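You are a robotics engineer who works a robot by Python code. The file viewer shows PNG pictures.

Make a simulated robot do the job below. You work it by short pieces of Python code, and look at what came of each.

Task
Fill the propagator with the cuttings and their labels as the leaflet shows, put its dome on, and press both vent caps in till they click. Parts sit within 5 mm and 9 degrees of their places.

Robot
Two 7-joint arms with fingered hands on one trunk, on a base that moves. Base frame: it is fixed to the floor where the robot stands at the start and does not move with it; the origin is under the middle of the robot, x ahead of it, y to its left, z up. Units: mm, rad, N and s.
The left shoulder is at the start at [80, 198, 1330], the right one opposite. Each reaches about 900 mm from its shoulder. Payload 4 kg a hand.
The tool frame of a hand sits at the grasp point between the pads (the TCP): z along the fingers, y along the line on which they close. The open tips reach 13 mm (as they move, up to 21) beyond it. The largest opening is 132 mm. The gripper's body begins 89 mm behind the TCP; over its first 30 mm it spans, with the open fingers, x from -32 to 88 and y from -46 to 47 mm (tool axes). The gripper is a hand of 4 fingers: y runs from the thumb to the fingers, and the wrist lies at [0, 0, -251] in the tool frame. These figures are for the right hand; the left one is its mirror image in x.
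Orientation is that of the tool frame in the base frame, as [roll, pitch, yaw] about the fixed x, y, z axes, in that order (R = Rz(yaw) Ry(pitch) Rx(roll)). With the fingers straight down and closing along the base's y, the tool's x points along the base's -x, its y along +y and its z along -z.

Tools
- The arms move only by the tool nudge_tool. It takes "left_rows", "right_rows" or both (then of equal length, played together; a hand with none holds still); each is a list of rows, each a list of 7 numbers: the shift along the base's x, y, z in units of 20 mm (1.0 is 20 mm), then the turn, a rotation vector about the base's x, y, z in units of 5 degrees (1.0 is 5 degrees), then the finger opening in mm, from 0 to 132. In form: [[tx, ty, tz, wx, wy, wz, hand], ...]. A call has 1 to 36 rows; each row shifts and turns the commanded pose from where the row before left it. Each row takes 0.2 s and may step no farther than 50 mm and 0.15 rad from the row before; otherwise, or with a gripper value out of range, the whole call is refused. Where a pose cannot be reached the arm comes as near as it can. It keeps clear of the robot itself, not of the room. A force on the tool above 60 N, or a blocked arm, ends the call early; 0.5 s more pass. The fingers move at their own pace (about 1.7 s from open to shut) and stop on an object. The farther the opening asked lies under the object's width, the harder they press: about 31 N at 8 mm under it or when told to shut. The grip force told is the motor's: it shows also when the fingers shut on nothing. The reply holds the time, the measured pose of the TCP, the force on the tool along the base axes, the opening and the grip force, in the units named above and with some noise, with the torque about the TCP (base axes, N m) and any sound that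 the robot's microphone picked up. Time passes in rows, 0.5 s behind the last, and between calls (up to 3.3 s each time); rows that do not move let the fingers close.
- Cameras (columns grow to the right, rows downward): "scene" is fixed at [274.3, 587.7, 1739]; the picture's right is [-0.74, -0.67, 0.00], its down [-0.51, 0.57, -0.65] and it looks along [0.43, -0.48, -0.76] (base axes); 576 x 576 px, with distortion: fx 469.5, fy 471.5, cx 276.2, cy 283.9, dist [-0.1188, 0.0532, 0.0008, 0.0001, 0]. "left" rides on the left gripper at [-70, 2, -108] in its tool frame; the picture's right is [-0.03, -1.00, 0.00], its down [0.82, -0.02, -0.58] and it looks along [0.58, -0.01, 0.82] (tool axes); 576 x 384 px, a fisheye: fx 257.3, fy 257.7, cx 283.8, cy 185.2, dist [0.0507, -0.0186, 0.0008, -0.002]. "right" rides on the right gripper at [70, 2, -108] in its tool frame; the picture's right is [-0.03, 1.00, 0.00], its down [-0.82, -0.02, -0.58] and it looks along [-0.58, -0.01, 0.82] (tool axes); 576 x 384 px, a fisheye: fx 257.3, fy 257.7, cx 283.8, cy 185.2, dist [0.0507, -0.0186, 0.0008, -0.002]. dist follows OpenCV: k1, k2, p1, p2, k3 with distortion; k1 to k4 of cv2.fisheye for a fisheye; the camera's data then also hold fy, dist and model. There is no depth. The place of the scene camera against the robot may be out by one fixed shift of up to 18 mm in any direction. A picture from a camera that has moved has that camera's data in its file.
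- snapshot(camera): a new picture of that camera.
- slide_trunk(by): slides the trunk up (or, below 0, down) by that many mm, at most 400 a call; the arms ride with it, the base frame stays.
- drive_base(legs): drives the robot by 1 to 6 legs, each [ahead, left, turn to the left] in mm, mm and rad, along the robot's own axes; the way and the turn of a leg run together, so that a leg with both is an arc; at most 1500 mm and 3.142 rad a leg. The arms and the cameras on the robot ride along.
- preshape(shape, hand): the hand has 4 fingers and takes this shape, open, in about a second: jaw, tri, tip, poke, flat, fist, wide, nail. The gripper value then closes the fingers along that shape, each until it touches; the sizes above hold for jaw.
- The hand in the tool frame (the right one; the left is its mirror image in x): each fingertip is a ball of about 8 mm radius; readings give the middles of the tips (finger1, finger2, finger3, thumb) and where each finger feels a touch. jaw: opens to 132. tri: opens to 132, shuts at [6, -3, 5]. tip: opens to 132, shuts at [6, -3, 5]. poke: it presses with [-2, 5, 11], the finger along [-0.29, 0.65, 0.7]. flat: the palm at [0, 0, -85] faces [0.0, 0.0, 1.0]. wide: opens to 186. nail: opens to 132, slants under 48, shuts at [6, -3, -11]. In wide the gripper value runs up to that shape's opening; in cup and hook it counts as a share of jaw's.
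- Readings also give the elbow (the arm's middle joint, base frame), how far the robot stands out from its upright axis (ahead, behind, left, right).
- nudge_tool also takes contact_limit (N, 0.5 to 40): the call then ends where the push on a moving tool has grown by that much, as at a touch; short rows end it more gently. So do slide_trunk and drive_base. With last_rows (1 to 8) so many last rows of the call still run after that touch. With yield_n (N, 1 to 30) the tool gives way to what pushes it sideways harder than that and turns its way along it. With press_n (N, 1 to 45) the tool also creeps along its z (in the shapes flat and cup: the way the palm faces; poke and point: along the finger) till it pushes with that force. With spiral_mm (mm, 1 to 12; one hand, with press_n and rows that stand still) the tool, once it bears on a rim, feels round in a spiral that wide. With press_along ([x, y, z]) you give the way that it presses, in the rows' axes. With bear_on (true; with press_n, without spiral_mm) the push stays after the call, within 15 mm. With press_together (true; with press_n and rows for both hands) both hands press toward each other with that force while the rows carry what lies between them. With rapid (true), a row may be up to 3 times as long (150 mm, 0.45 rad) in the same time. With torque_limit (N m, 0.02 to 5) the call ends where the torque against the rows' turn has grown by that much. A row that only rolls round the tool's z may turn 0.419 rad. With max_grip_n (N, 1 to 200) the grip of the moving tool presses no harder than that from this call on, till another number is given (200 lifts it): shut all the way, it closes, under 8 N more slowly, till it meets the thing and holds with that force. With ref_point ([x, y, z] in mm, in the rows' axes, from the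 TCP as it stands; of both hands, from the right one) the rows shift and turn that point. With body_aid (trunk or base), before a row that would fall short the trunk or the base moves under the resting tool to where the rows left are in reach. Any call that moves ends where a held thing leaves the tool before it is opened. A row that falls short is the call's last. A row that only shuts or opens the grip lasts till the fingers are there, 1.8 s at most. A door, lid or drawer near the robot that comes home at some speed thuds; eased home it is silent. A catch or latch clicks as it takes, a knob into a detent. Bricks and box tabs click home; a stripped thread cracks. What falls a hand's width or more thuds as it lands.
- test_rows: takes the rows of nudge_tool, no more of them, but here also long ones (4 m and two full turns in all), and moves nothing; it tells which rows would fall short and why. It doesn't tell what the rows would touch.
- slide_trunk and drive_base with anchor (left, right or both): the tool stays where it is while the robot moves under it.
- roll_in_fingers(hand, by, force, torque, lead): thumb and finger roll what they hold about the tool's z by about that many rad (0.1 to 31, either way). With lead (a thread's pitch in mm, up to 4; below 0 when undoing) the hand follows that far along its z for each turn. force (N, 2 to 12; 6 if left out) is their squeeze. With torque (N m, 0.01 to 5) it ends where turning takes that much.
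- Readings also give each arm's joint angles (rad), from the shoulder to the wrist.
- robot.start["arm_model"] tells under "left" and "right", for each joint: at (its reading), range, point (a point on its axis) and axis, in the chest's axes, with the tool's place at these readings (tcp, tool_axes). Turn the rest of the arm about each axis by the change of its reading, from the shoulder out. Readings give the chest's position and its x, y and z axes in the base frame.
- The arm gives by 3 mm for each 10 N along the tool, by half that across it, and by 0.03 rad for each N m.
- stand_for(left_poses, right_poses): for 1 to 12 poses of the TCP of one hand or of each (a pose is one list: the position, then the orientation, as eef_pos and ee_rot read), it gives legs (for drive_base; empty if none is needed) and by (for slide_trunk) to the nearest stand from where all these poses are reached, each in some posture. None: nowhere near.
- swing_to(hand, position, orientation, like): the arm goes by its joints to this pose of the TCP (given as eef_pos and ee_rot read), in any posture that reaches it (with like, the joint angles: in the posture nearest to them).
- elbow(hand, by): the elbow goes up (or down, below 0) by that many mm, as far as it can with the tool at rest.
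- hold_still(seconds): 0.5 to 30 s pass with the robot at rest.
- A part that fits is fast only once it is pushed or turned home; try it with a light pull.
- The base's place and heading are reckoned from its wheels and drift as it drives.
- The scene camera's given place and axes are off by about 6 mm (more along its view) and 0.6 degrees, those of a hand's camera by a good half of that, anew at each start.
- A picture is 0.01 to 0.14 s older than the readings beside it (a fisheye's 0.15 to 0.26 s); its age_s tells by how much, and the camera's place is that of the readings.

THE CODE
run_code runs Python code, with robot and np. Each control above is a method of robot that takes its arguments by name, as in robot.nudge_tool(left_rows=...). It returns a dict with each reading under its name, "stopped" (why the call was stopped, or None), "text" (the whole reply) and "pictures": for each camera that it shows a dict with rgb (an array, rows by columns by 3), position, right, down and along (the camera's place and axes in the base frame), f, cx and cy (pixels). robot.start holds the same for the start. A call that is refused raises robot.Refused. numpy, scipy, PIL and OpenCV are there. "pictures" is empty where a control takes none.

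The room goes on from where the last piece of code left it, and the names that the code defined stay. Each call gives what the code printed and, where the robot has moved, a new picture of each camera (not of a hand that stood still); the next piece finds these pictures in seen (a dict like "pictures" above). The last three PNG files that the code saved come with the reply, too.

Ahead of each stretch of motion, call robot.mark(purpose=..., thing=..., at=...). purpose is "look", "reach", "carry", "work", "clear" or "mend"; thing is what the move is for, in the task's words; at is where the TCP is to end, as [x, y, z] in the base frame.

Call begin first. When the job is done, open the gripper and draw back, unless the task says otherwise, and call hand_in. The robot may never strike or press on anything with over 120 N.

Request:
begin()

```text
The code runs in /workdir/runs/start0.
time_s: 0.0
left_eef_pos: [366.4, 132.1, 986.4]
left_ee_rot: [3.142, 0.0, -3.141]
left_contact_force: [0.0, -0.5, -0.2]
left_ft_torque: [0.01, -0.01, 0.03]
left_finger_gap: 132.1
left_grip_force: 0.0
left_shape: jaw
left_fingertips: [[-17.9, 73.5, 5.4], [18.6, 74.2, 5.0], [18.1, -73.5, 5.3], [-18.4, -73.6, 5.1]]
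left_joint angles: [-0.229, -0.925, 1.66, 1.319, 1.869, 2.838, -2.616]
left_elbow: [85.1, 196.2, 1128.4]
right_eef_pos: [396.3, -234.2, 987.1]
right_ee_rot: [3.14, 0.001, -3.141]
right_contact_force: [0.2, 0.3, -0.7]
right_ft_torque: [0.01, -0.02, -0.01]
right_finger_gap: 131.9
right_grip_force: 0.1
right_shape: jaw
right_fingertips: [[18.2, 73.7, 5.0], [-17.2, 73.8, 4.6], [-18.7, -73.9, 4.2], [17.9, -73.9, 5.0]]
right_joint angles: [0.11, -0.787, 1.632, 1.216, 1.847, 2.861, 0.166]
right_elbow: [110.1, -199.9, 1126.7]
trunk travel left (down, up): [-739.0, 101.0]
robot x, y, heading: [1.6, -3.4, -0.001]
stands out: [460.0, 275.0, 292.0, 315.0]
chest position: [2.1, -0.9, 1329.8]
chest axes: [[1.0, 0.0, -0.001], [0.0, 1.0, 0.0002], [0.001, -0.0002, 1.0]]
at 0 s; pictures: scene, right, left
```

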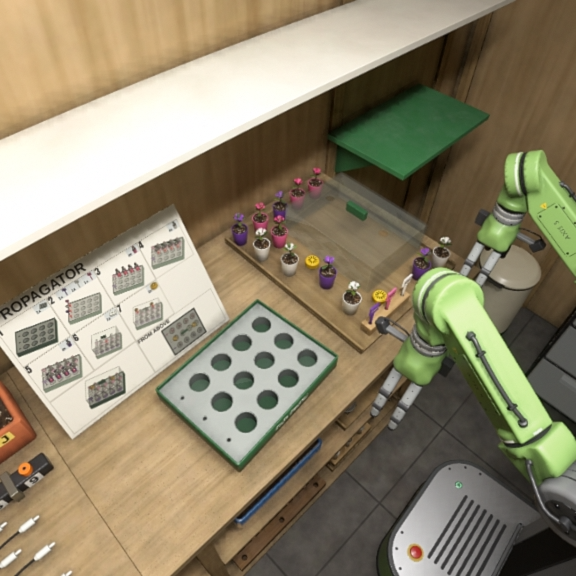

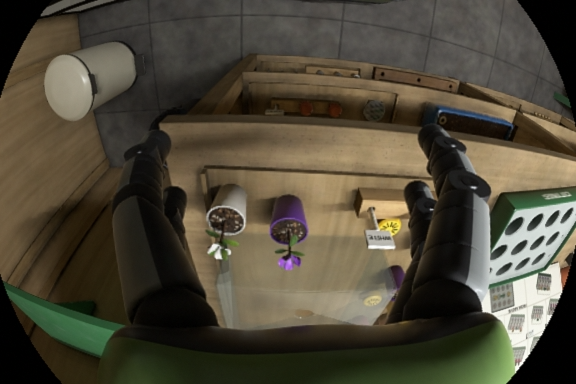

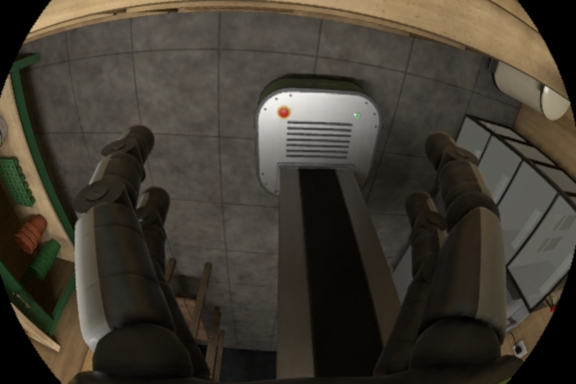

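```python
import numpy as np, cv2, os
from PIL import Image
print(robot.start.keys())
P=robot.start['pictures']
for k,v in P.items():
    print(k,{a:(b if a!='rgb' else b.shape) for a,b in v.items()})
print(robot.start['arm_model'])
def crop(img,x0,y0,x1,y1,s,name):
    im=Image.fromarray(img[y0:y1,x0:x1]).resize(((x1-x0)*s,(y1-y0)*s),Image.LANCZOS); im.save(name)
sc=P['scene']['rgb']
crop(sc,0,195,240,445,5,'a.png')
crop(sc,215,155,470,360,5,'b.png')
crop(P['right']['rgb'],150,130,576,384,3,'c.png')
```

```text
dict_keys(['stopped', 'text', 'time_s', 'left_eef_pos', 'left_ee_rot', 'left_contact_force', 'left_ft_torque', 'left_finger_gap', 'left_grip_force', 'left_shape', 'left_fingertips', 'left_joint angles', 'left_elbow', 'right_eef_pos', 'right_ee_rot', 'right_contact_force', 'right_ft_torque', 'right_finger_gap', 'right_grip_force', 'right_shape', 'right_fingertips', 'right_joint angles', 'right_elbow', 'trunk travel left (down, up)', 'robot x, y, heading', 'stands out', 'chest position', 'chest axes', 'pictures', 'arm_model'])
scene {'position': array([ 274.3,  587.7, 1739. ]), 'right': array([-0.7409, -0.6716,  0.    ]), 'down': array([-0.5124,  0.5654, -0.6464]), 'along': array([ 0.4341, -0.4789, -0.763 ]), 'f': 469.5, 'cx': 276.2, 'cy': 283.9, 'fy': 471.5, 'dist': array([-1.188e-01,  5.320e-02,  8.000e-04,  1.000e-04,  0.000e+00]), 'model': 'radial', 'age_s': 0.038, 'rgb': (576, 576, 3)}
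right {'position': array([ 325.8, -231. , 1094.6]), 'right': array([ 2.410e-02,  9.997e-01, -6.000e-04]), 'down': array([ 0.817 , -0.0194,  0.5764]), 'along': array([ 0.5762, -0.0143, -0.8172]), 'f': 257.3, 'cx': 283.8, 'cy': 185.2, 'fy': 257.7, 'dist': array([ 0.0507, -0.0186,  0.0008, -0.002 ]), 'model': 'fisheye', 'age_s': 0.23, 'rgb': (384, 576, 3)}
left {'position': array([ 434.7,  133.7, 1095.8]), 'right': array([ 0.0245, -0.9997,  0.0011]), 'down': array([-0.8151, -0.0193,  0.579 ]), 'along': array([-0.5788, -0.0151, -0.8154]), 'f': 257.3, 'cx': 283.8, 'cy': 185.2, 'fy': 257.7, 'dist': array([ 0.0507, -0.0186,  0.0008, -0.002 ]), 'model': 'fisheye', 'age_s': 0.239, 'rgb': (384, 576, 3)}
{'left': {'at': [-0.22794, -0.92433, 1.65998, 1.31947, 1.86855, 2.83738, -2.61607], 'range': [[-1.8675, 1.8675], [-1.15192, 2.16421], [-0.45379, 1.65806], [0.03491, 2.56563], [-2.86234, 2.86234], [-2.86234, 2.86234], [-3.00197, 3.00197]], 'point': [[78.5, 197.7, 100.2], [78.6, 197.7, 0.2], [-51.8, 228.0, -101.1], [84.1, 196.5, -201.3], [184.6, 173.2, -187.6], [363.3, 131.7, -90.8], [363.4, 131.7, -160.8]], 'axis': [[-0.001, 0.0002, 1.0], [-0.226, -0.9741, -0.0001], [-0.226, -0.9741, -0.0001], [-0.226, -0.9741, -0.0001], [-0.8616, 0.1999, -0.4666], [-0.7498, 0.4347, 0.4988], [-0.0014, 0.0006, 1.0]], 'slides': [False, False, False, False, False, False, False], 'tcp': [363.7, 131.5, -342.1], 'tool_axes': [[-1.0, -0.0001, -0.0014], [-0.0001, 1.0, -0.0006], [0.0014, -0.0006, -1.0]]}, 'right': {'at': [0.11048, -0.78767, 1.63241, 1.2158, 1.84708, 2.86007, 0.16581], 'range': [[-1.8675, 1.8675], [-1.15192, 2.16421], [-0.45379, 1.65806], [0.03491, 2.56563], [-2.86234, 2.86234], [-2.86234, 2.86234], [-3.00197, 3.00197]], 'point': [[78.5, -197.3, 100.3], [78.6, -197.3, 0.2], [-39.5, -184.2, -118.4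], [109.1, -200.7, -202.8], [211.6, -212.1, -188.5], [393.5, -232.2, -90.7], [393.6, -232.2, -160.7]], 'axis': [[0.001, -0.0002, -1.0], [-0.1102, -0.9939, 0.0], [-0.1102, -0.9939, 0.0], [-0.1102, -0.9939, 0.0], [0.8766, -0.0972, 0.4713], [0.8547, 0.1428, -0.4991], [0.0013, -0.0001, -1.0]], 'slides': [False, False, False, False, False, False, False], 'tcp': [393.8, -232.3, -342.1], 'tool_axes': [[-1.0, 0.0001, -0.0013], [0.0001, 1.0, -0.0001], [0.0013, -0.0001, -1.0]]}}
at 0 s; pictures: a.png, b.png, c.png
```

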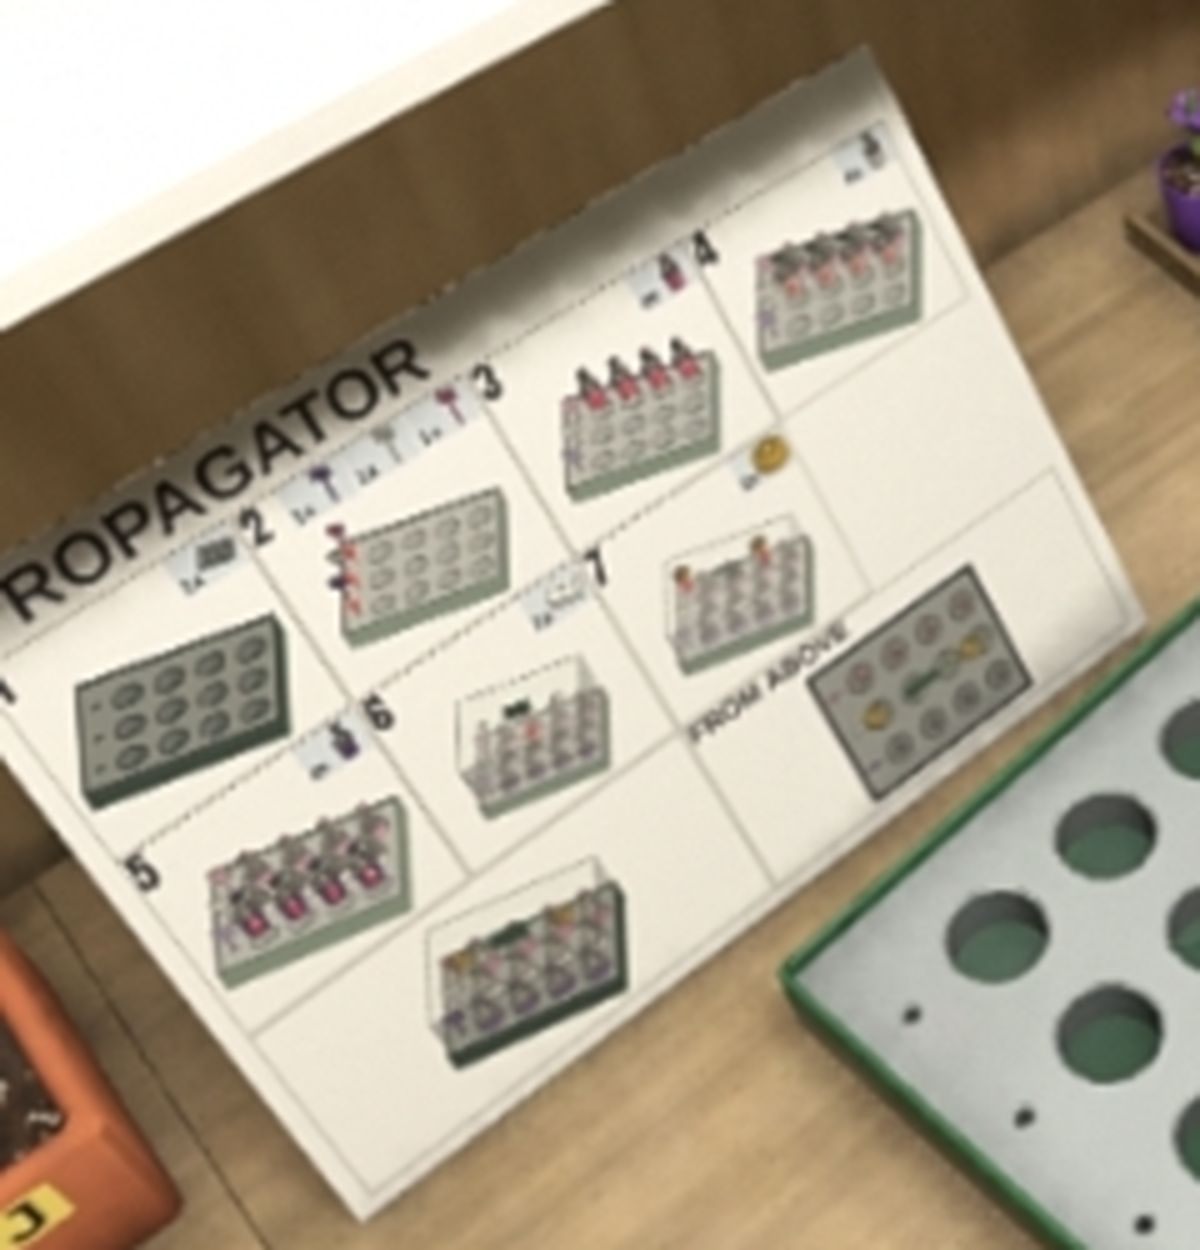

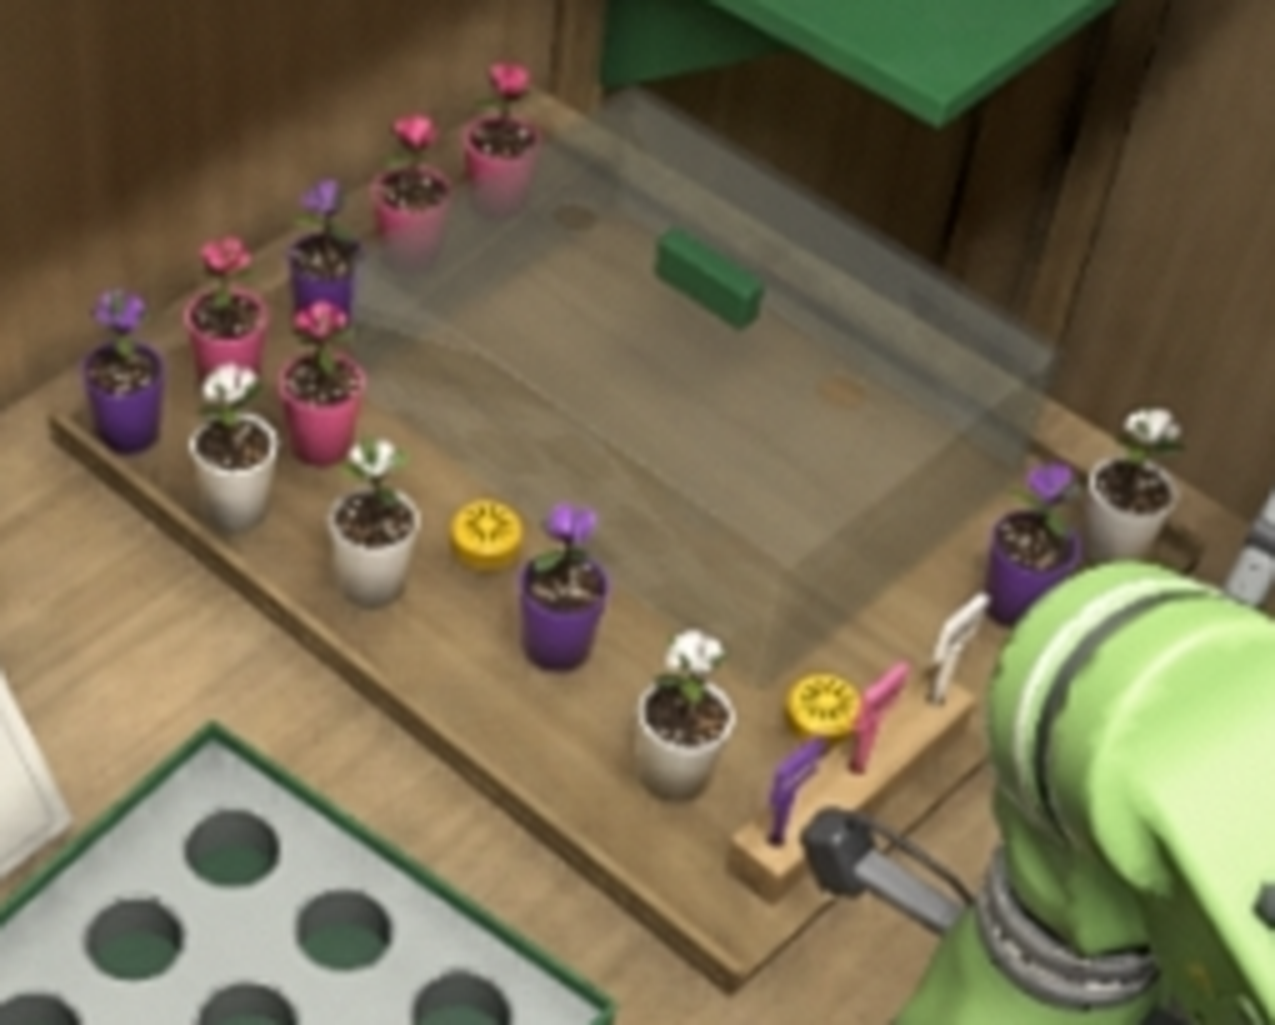

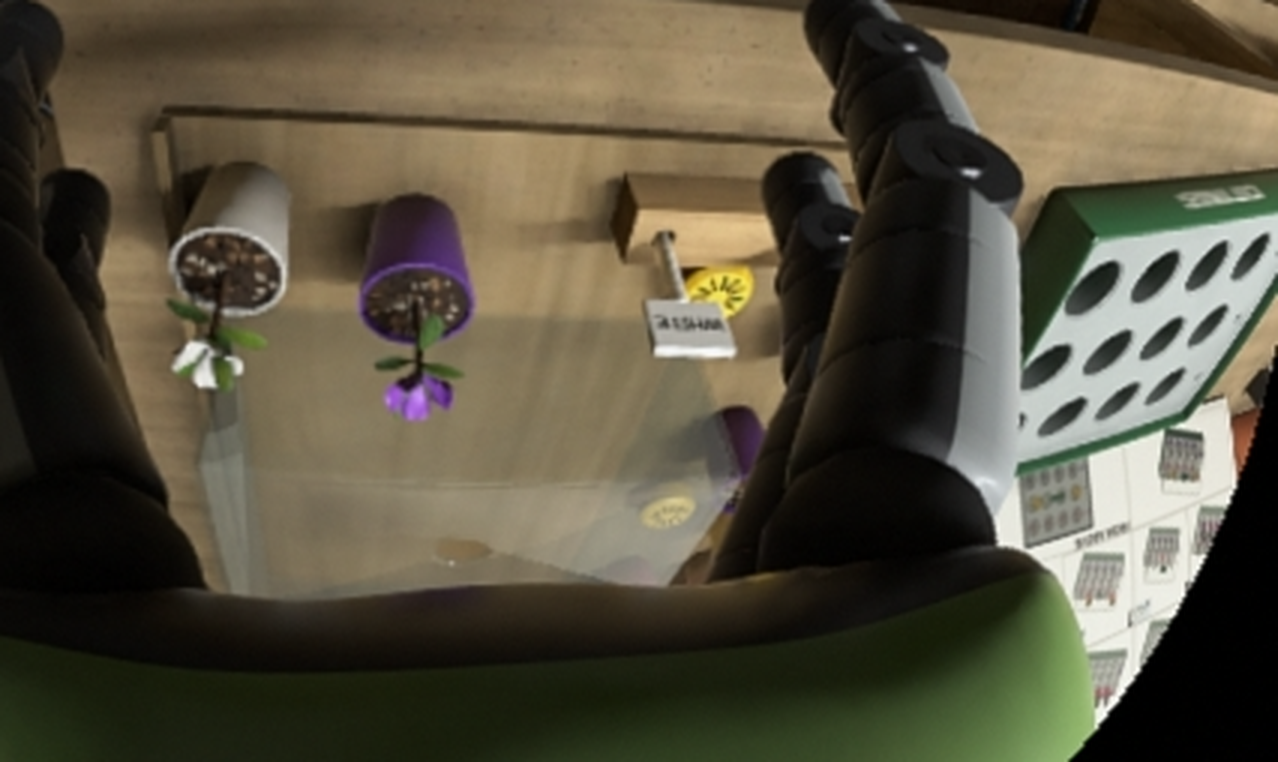

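```python
from scipy.spatial.transform import Rotation as Rot
def camR(c): 
    M=np.array([c['right'],c['down'],c['along']]).T
    U,S,Vt=np.linalg.svd(M); return U@Vt
def ray(c,u,v):
    K=np.array([[c['f'],0,c['cx']],[0,c['fy'],c['cy']],[0,0,1.]])
    if c['model']=='fisheye':
        x=(u-c['cx'])/c['f']; y=(v-c['cy'])/c['fy']; td=np.hypot(x,y); t=td; k=c['dist']
        for _ in range(30):
            f=t*(1+k[0]*t**2+k[1]*t**4+k[2]*t**6+k[3]*t**8)-td
            df=1+3*k[0]*t**2+5*k[1]*t**4+7*k[2]*t**6+9*k[3]*t**8
            t-=f/df
        d=np.array([x/td*np.sin(t),y/td*np.sin(t),np.cos(t)]) if td>1e-9 else np.array([0,0,1.])
    else:
        p=cv2.undistortPointsIter(np.array([[[u,v]]],float),K,np.array(c['dist']),None,None,(cv2.TERM_CRITERIA_COUNT|cv2.TERM_CRITERIA_EPS,100,1e-10))[0,0]
        d=np.array([p[0],p[1],1.]); d/=np.linalg.norm(d)
    return camR(c)@d
def proj(c,X):
    X=np.asarray(X,float); sh=X.shape[:-1]; X=X.reshape(-1,3)
    Q=(X-c['position'])@camR(c); k=c['dist']
    if c['model']=='fisheye':
        r=np.hypot(Q[:,0],Q[:,1]); t=np.arctan2(r,Q[:,2]); td=t*(1+k[0]*t**2+k[1]*t**4+k[2]*t**6+k[3]*t**8)
        s=td/np.maximum(r,1e-9); x=Q[:,0]*s; y=Q[:,1]*s
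    else:
        a=Q[:,0]/Q[:,2]; b=Q[:,1]/Q[:,2]; r2=a*a+b*b; m=1+k[0]*r2+k[1]*r2*r2+k[4]*r2**3
        x=a*m+2*k[2]*a*b+k[3]*(r2+2*a*a); y=b*m+k[2]*(r2+2*b*b)+2*k[3]*a*b
    return np.stack([x*c['f']+c['cx'],y*c['fy']+c['cy']],-1).reshape(*sh,2)
def onz(c,u,v,z):
    d=ray(c,u,v); return c['position']+d*(z-c['position'][2])/d[2]
def tri(obs):
    A=np.zeros((3,3)); b=np.zeros(3)
    for c,u,v in obs:
        d=ray(c,u,v); M=np.eye(3)-np.outer(d,d); A+=M; b+=M@c['position']
    X=np.linalg.solve(A,b)
    return X,[np.round(proj(c,X)-[u,v],1) for c,u,v in obs]
def avg(cam,n=8):
    ims=[];cs=[]
    for i in range(n):
        r=robot.snapshot(camera=cam); c=r['pictures'][cam]; ims.append(c['rgb'].astype(float)); cs.append(c)
    c=dict(cs[-1]); c['rgb']=np.clip(np.mean(ims,0)+.5,0,255).astype(np.uint8)
    for k in ['position','right','down','along']: c[k]=np.mean([x[k] for x in cs],0)
    return c
S0=avg('scene',10); R0=avg('right',6)
print(robot.snapshot(camera='scene')['text'])
# leaflet corners in scene px
src=np.float32([[-18,137+195-12],[173,204],[229.5,319.5],[72.5,438.5]])
K=np.array([[S0['f'],0,S0['cx']],[0,S0['fy'],S0['cy']],[0,0,1.]])
und=cv2.undistortPoints(src[None],K,S0['dist'])[0]
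W,H=1500,1060
Hm=cv2.getPerspectiveTransform(np.float32([[0,0],[W,0],[W,H],[0,H]]),und.astype(np.float32))
g=np.stack(np.meshgrid(np.arange(W),np.arange(H)),-1).astype(np.float32).reshape(1,-1,2)
q=cv2.perspectiveTransform(g,Hm)[0]
X=np.c_[q,np.ones(len(q))]@camR(S0).T*1000+S0['position']
uv=proj(S0,X).reshape(H,W,2).astype(np.float32)
Image.fromarray(cv2.remap(S0['rgb'],uv[...,0],uv[...,1],cv2.INTER_LANCZOS4)).save('a.png')
```

```text
taken
Traceback (most recent call last):
  File "code2", line 51, in <module>
    Hm=cv2.getPerspectiveTransform(np.float32([[0,0],[W,0],[W,H],[0,H]]),und.astype(np.float32))
cv2.error: OpenCV(4.12.0) /io/opencv/modules/imgproc/src/imgwarp.cpp:3565: error: (-215:Assertion failed) src.checkVector(2, CV_32F) == 4 && dst.checkVector(2, CV_32F) == 4 in function 'getPerspectiveTransform'
at 0 s; pictures: none, as the robot has not moved
```

```python
und=cv2.undistortPoints(src.reshape(-1,1,2),K,S0['dist']).reshape(4,2)
Hm=cv2.getPerspectiveTransform(np.float32([[0,0],[W,0],[W,H],[0,H]]),und.astype(np.float32))
g=np.stack(np.meshgrid(np.arange(W),np.arange(H)),-1).astype(np.float32).reshape(1,-1,2)
q=cv2.perspectiveTransform(g,Hm)[0]
X=np.c_[q,np.ones(len(q))]@camR(S0).T*1000+S0['position']
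uv=proj(S0,X).reshape(H,W,2).astype(np.float32)
im=cv2.remap(S0['rgb'],uv[...,0],uv[...,1],cv2.INTER_LANCZOS4)
im=cv2.addWeighted(im,1.8,cv2.GaussianBlur(im,(0,0),6),-0.8,0)
Image.fromarray(im).save('a.png')
crop(S0['rgb'],150,290,350,480,6,'b.png')
crop(S0['rgb'],215,155,470,360,5,'c.png')
```

```text
at 0 s; pictures: a.png, b.png, c.png
```

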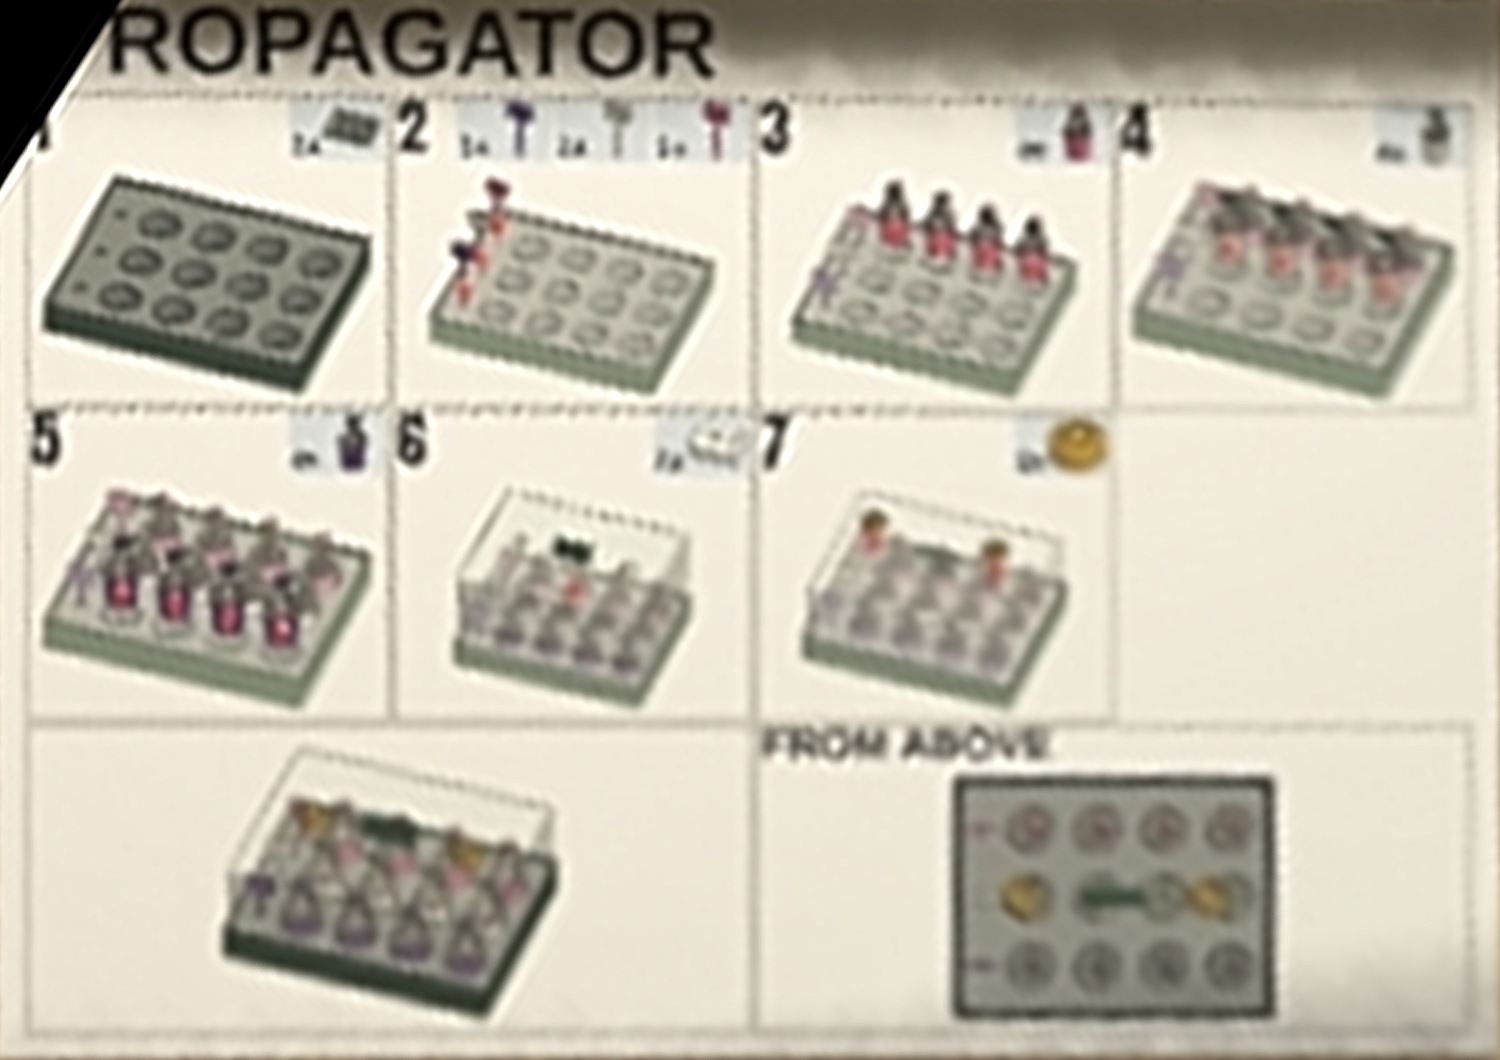

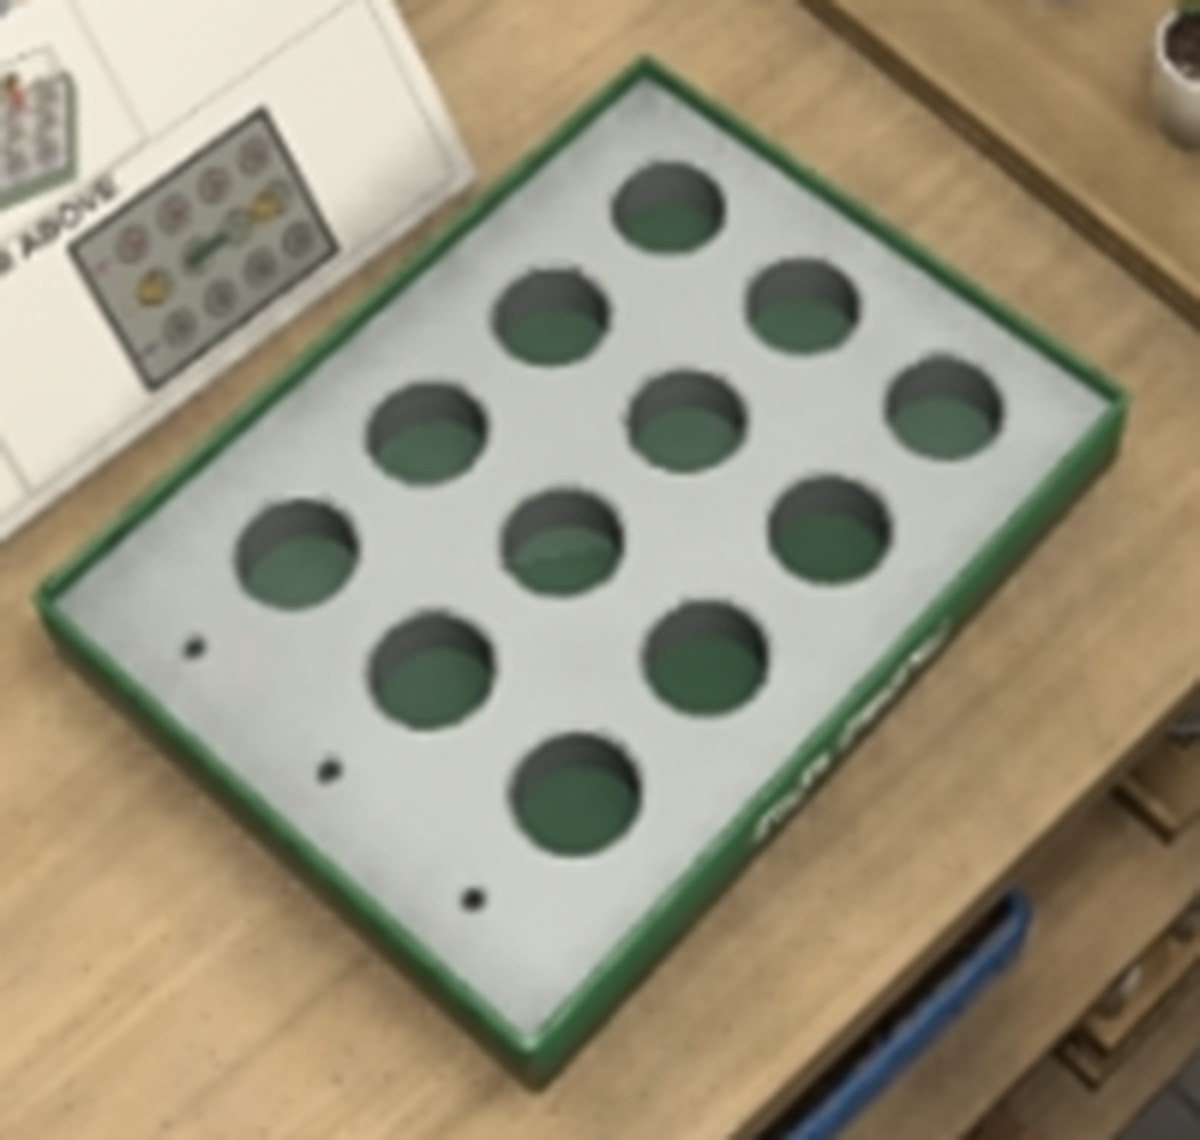

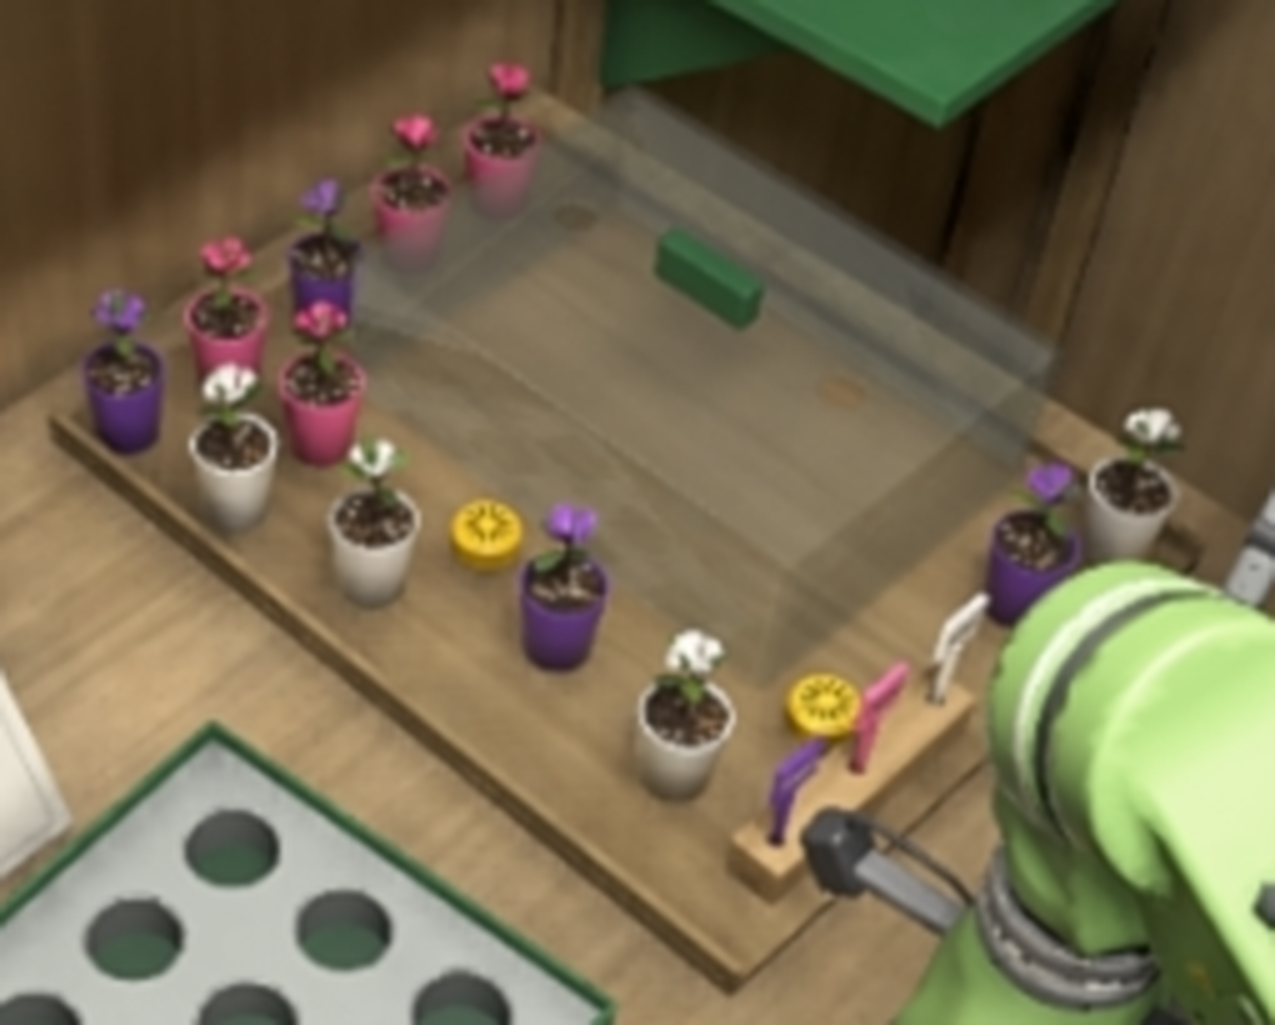

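```python
np.set_printoptions(precision=1,suppress=True,linewidth=150)
def px(off,s,u,v): return (off[0]+(u+.5)/s-.5, off[1]+(v+.5)/s-.5)
sb=lambda u,v:(S0,*px((215,155),5,u,v))
st=lambda u,v:(S0,*px((150,290),6,u,v))
rr=lambda u,v:(R0,*px((150,130),3,u,v))
for n,a,b in [('purple rim',sb(1034,545),rr(417,303)),('white rim',sb(1133,490),rr(229,271)),('label base',sb(935,698),rr(665,236)),
 ('purple flower',sb(1050,481),rr(418,398)),('white flower',sb(1150,428),rr(205,365)),
 ('hole nr',st(944,408),rr(1092,288)),('hole n2',st(830,529),rr(1155,278)),('hole n3',st(706,657),rr(1207,268)),('hole n4',st(575,794),rr(1250,257)),('hole m1',st(802,305),rr(1047,368)),('hole m2',st(687,420),rr(1107,352)),('hole f2',st(551,316),rr(1062,416)),
 ('tray corner',st(1125,398),rr(1093,238)),('vent near',sb(842,391),rr(463,551)),('cap near',sb(823,702),rr(722,292)),('cap far',sb(487,528),rr(667,512)),('label top R',sb(984,597),rr(655,355)),('board corner',sb(1200,550),rr(165,110)),('block corner',sb(975,700),rr(637,208))]:
    print(n,*tri([a,b]))
crop(R0['rgb'],170,150,430,335,5,'a.png')
```

```text
purple rim [ 531.3 -231.5  893.5] [array([0.1, 0.7]), array([-0.7,  1.5])]
white rim [ 513.2 -298.9  894.2] [array([0. , 0.6]), array([-0.7,  1.2])]
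label base [ 521.5 -133.   871.6] [array([0.3, 0.9]), array([-0.6,  1.8])]
purple flower [ 534.2 -232.   935.8] [array([0. , 0.9]), array([-1.1,  1.9])]
white flower [ 516.8 -300.6  934.9] [array([-0. ,  0.5]), array([-0.7,  0.9])]
hole nr [579.7 151.4 869.1] [array([0.4, 0.7]), array([-0.3,  1. ])]
hole n2 [578.2 215.4 869.8] [array([0.2, 0.5]), array([-0.2,  0.6])]
hole n3 [577.2 279.8 869.9] [array([0.2, 0.4]), array([-0.2,  0.5])]
hole n4 [575.6 344.4 869.2] [array([0.3, 0.5]), array([-0.2,  0.5])]
hole m1 [645.2 154.3 871.4] [array([0.3, 0.9]), array([-0.4,  1.1])]
hole m2 [644.4 217.  869.1] [array([0.3, 0.8]), array([-0.3,  0.9])]
hole f2 [710.8 218.9 869.2] [array([0.3, 1.1]), array([-0.4,  1.1])]
tray corner [531.6 109.5 878.4] [array([0.3, 0.5]), array([-0.3,  0.8])]
vent near [ 643.4 -213.4  937.8] [array([-0.1,  0.8]), array([-0.8,  1.3])]
cap near [561.  -97.5 866.7] [array([0.5, 1.3]), array([-0.9,  2.4])]
cap far [755.1 -78.7 864.7] [array([0.1, 0.8]), array([-0.5,  1. ])]
label top R [ 521.2 -151.8  930.7] [array([0.1, 0.4]), array([-0.3,  0.8])]
board corner [ 474.5 -327.3  850.7] [array([0.5, 1.7]), array([-1.6,  3.8])]
block corner [ 507.2 -146.5  870.4] [array([0.3, 0.6]), array([-0.5,  1.4])]
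at 0 s; pictures: a.png
```

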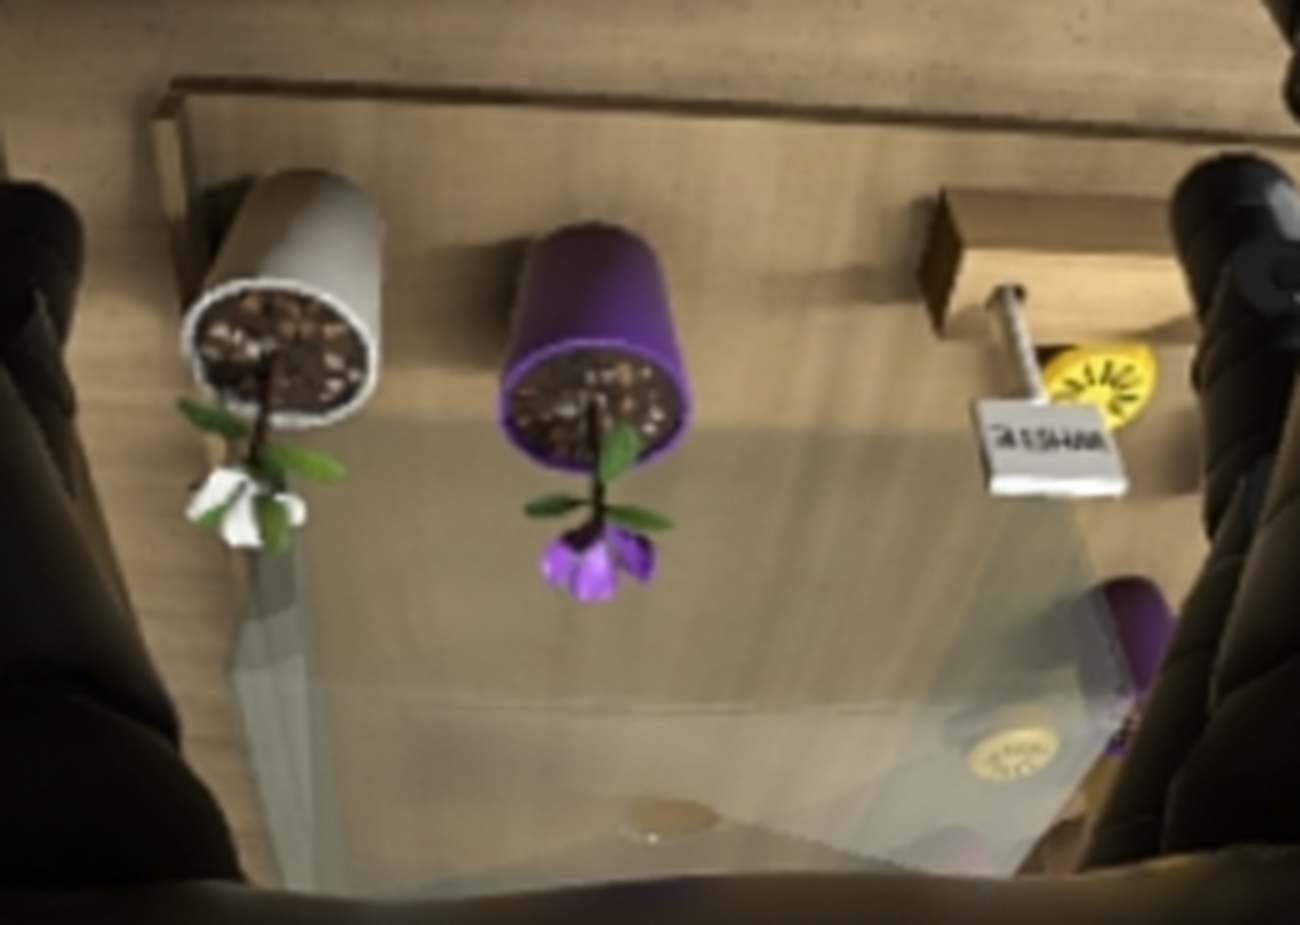

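```python
pots0={'pinkA':(501,143),'pinkB':(411,188),'purpA':(325,259),'pinkC':(226,314),'purpB':(123,371),'pinkD':(322,378),'whiteA':(233,443),'whiteB':(374,517),'purpC':(563,581),'whiteC':(686,709),'purpD':(1034,545),'whiteD':(1133,490)}
POT={}
for k,(u,v) in pots0.items():
    POT[k]=onz(*sb(u,v),894); print(k,POT[k])
holes_px=[[(297,554),(427,433),(551,316),(668,207)],[(431,670),(562,541),(687,420),(802,305)],[(575,794),(706,657),(830,529),(944,408)]]
HS=np.array([[onz(*st(u,v),869.5) for u,v in r] for r in holes_px]); print(HS)
print('label holes',[onz(*st(u,v),869.5) for u,v in [(194,647),(329,770),(473,899)]])
print('tray corners',[onz(*st(u,v),877) for u,v in [(36,598),(646,54),(1128,398),(535,1066)]])
print('hole dia',np.linalg.norm(onz(*st(508,794),869.5)-onz(*st(643,794),869.5)))
print('pot dia',np.linalg.norm(onz(*sb(637,711),894)-onz(*sb(735,711),894)), 'cap dia',np.linalg.norm(onz(*sb(451,528),866)-onz(*sb(523,528),866)))
print('labels',[onz(*sb(u,v),871) for u,v in [(777,840),(858,768),(935,698)]])
print('dome top',[onz(*sb(u,v),938) for u,v in [(632,88),(1054,355),(803,553),(335,270),(575,216),(842,391)]])
print('handle',[onz(*sb(u,v),958) for u,v in [(657,240),(678,228),(763,286),(745,301)]])
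print('board',[onz(*sb(u,v),855) for u,v in [(50,418),(735,975),(1200,550),(535,90)]])
for z in [1000,1050,1100,1150]:
    print('green shelf',z,[onz(S0,u,v,z) for u,v in [(329,135),(403,175),(489,115),(425,86)]])
for z in [1200,1250,1300,1350]:
    print('white shelf',z,[onz(S0,u,v,z) for u,v in [(0,250),(250,122),(505,8),(0,138),(360,0)]])
print('wall foot',[onz(S0,u,v,846) for u,v in [(215,237),(5,372),(330,170),(440,237)]])
print('leaflet',[onz(S0,u,v,846) for u,v in [(229.5,319.5),(72.5,438.5)]])
print('table front',[onz(S0,u,v,846) for u,v in [(180,570),(350,405)]])
crop(S0['rgb'],300,60,560,300,5,'a.png')
crop(R0['rgb'],0,200,200,384,5,'b.png')
```

```text
pinkA [ 928.3 -300.6  894. ]
pinkB [ 940.1 -233.9  894. ]
purpA [ 935.  -155.2  894. ]
pinkC [944.3 -85.9 894. ]
purpB [953.8 -17.3 894. ]
pinkD [872.7 -83.4 894. ]
whiteA [874.3 -17.3 894. ]
whiteB [787.  -26.6 894. ]
purpC [691.4 -56.2 894. ]
whiteC [600.1 -32.2 894. ]
purpD [ 532.7 -232.9  894. ]
whiteD [ 514.4 -301.   894. ]
[[[709.3 346.4 869.5]
  [711.  282.5 869.5]
  [713.2 217.6 869.5]
  [714.9 153.2 869.5]]

 [[643.4 345.2 869.5]
  [645.1 280.7 869.5]
  [646.2 216.1 869.5]
  [648.2 152.1 869.5]]

 [[576.6 344.1 869.5]
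  [578.3 279.3 869.5]
  [579.4 214.7 869.5]
  [581.3 150.7 869.5]]]
label holes [array([708.8, 394.1, 869.5]), array([642.2, 393. , 869.5]), array([575.7, 391.7, 869.5])]
tray corners [array([758.8, 420.7, 877. ]), array([767.5, 109.8, 877. ]), array([532.5, 107.4, 877. ]), array([521. , 417.8, 877. ])]
hole dia 44.15423846152873
pot dia 45.592625054865046 cap dia 36.74618142322871
labels [array([532.7, -15.4, 871. ]), array([528. , -74.9, 871. ]), array([ 523.7, -135.3,  871. ])]
dome top [array([ 871.3, -343.9,  938. ]), array([ 579.3, -312.2,  938. ]), array([ 597.5, -111.9,  938. ]), array([ 891. , -113.5,  938. ]), array([ 825.7, -232.3,  938. ]), array([ 644.8, -215.9,  938. ])]
handle [array([ 768.9, -225.3,  958. ]), array([ 766.6, -240.5,  958. ]), array([ 708., -233.,  958.]), array([ 708.2, -217.4,  958. ])]
board [array([988.4,   7.1, 855. ]), array([509.1,  46.5, 855. ]), array([ 477.5, -327.5,  855. ]), array([ 976.4, -397.5,  855. ])]
green shelf 1000 [array([ 957.1, -391.1, 1000. ]), array([ 698.8, -374. , 1000. ]), array([ 665. , -833.7, 1000. ]), array([ 907.7, -856.4, 1000. ])]
green shelf 1050 [array([ 910.9, -324.9, 1050. ]), array([ 670.1, -308.9, 1050. ]), array([ 638.6, -737.5, 1050. ]), array([ 864.8, -758.7, 1050. ])]
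green shelf 1100 [array([ 864.7, -258.7, 1100. ]), array([ 641.3, -243.8, 1100. ]), array([ 612.1, -641.3, 1100. ]), array([ 822. , -660.9, 1100. ])]
green shelf 1150 [array([ 818.5, -192.5, 1150. ]), array([ 612.6, -178.8, 1150. ]), array([ 585.7, -545.2, 1150. ]), array([ 779.1, -563.2, 1150. ])]
white shelf 1200 [array([ 972.5,  504.1, 1200. ]), array([ 930.5,  -51.7, 1200. ]), array([  824.4, -1162.7,  1200. ]), array([1304.6,  345.6, 1200. ]), array([1209.5, -863.6, 1200. ])]
white shelf 1250 [array([ 907.7,  511.9, 1250. ]), array([ 869.7,    7.6, 1250. ]), array([  773.4, -1000.4,  1250. ]), array([1209. ,  368.1, 1250. ]), array([1122.7, -728.9, 1250. ])]
white shelf 1300 [array([ 842.9,  519.6, 1300. ]), array([ 808.8,   66.9, 1300. ]), array([ 722.3, -838. , 1300. ]), array([1113.5,  390.6, 1300. ]), array([1036. , -594.3, 1300. ])]
white shelf 1350 [array([ 778.2,  527.4, 1350. ]), array([ 747.9,  126.2, 1350. ]), array([ 671.3, -675.6, 1350. ]), array([1017.9,  413. , 1350. ]), array([ 949.2, -459.7, 1350. ])]
wall foot [array([1018.6,   15.6,  846. ]), array([1058.3,  622.3,  846. ]), array([ 972.5, -436.4,  846. ]), array([ 560.3, -403. ,  846. ])]
leaflet [array([790.4, 181.6, 846. ]), array([813.5, 599.8, 846. ])]
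table front [array([478.8, 604.7, 846. ]), array([450.4, 166.6, 846. ])]
at 0 s; pictures: a.png, b.png
```

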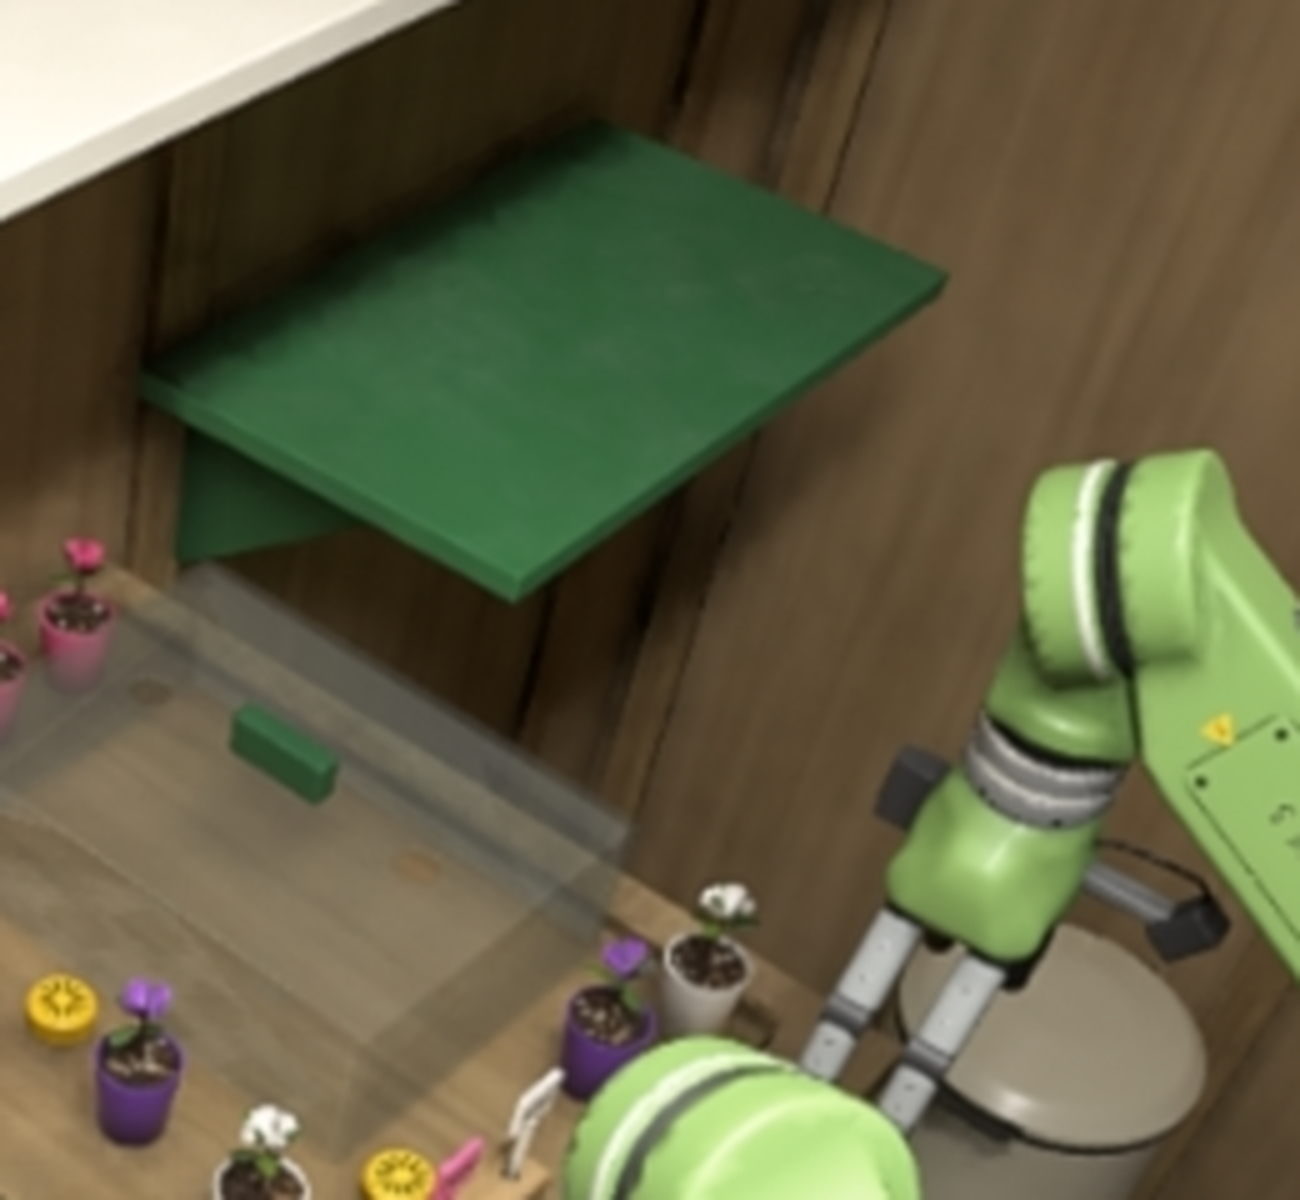

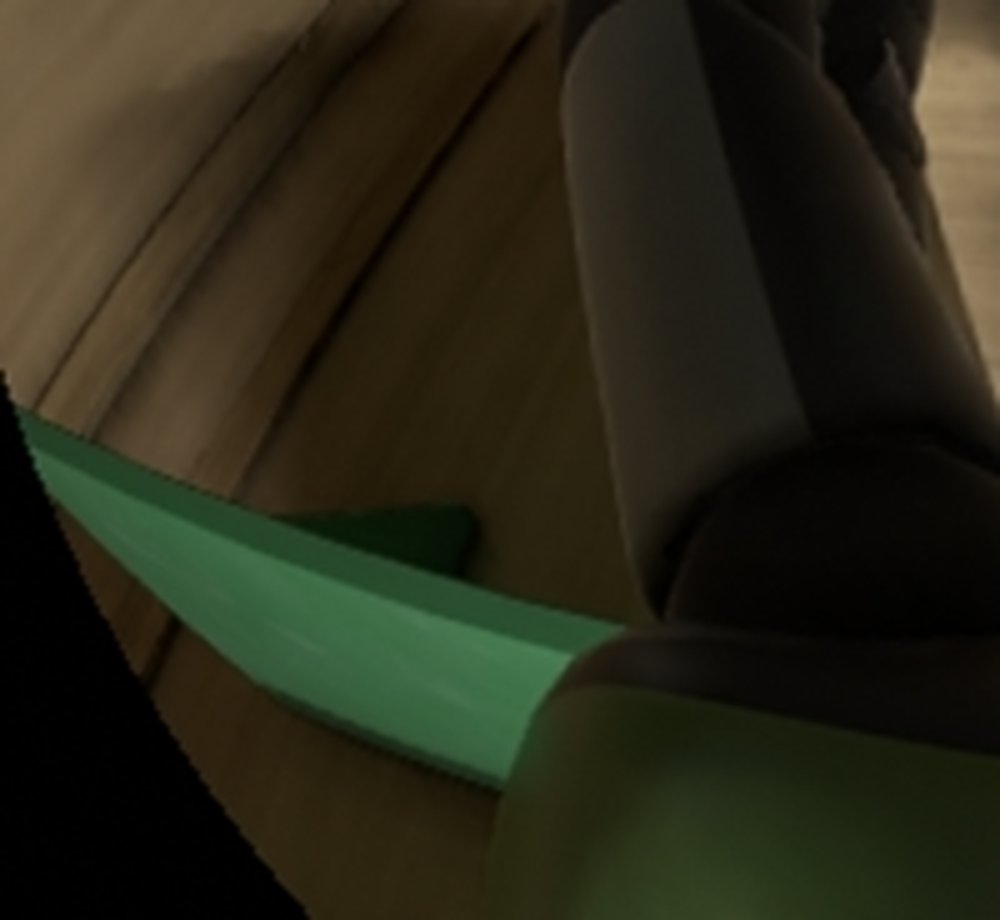

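```python
L0=avg('left',4)
crop(S0['rgb'],170,360,576,576,3,'a.png')
crop(L0['rgb'],150,0,450,230,4,'b.png')
crop(R0['rgb'],140,20,576,170,3,'c.png')
print('estop',tri([(S0,415,551),(L0,284,112)]))
print('led',tri([(S0,458,485),(L0,357,116)]))
for z in [1050,1100,1150,1200]:
    print(z,onz(S0,482,217,z),onz(S0,537,245,z))
print(proj(S0,R0['position']),proj(S0,L0['position']),proj(S0,[396.3,-234.2,987+251]),proj(S0,[366.4,132.1,986.4+251]))
```

```text
estop (array([145.4, 127.6, 253.3]), [array([ 1.5, -0.1]), array([-0.8, -1. ])])
led (array([ 144.5, -124.1,  255.9]), [array([ 2. , -0.9]), array([-1.5, -1.2])])
1050 [ 455.5 -301.  1050. ] [ 324.9 -301.8 1050. ]
1100 [ 442.4 -236.5 1100. ] [ 321.2 -237.2 1100. ]
1150 [ 429.2 -172.  1150. ] [ 317.5 -172.7 1150. ]
1200 [ 416.1 -107.5 1200. ] [ 313.9 -108.1 1200. ]
[532.6 247.4] [387.7 330.2] [528.  172.6] [447.7 298. ]
at 0 s; pictures: a.png, b.png, c.png
```

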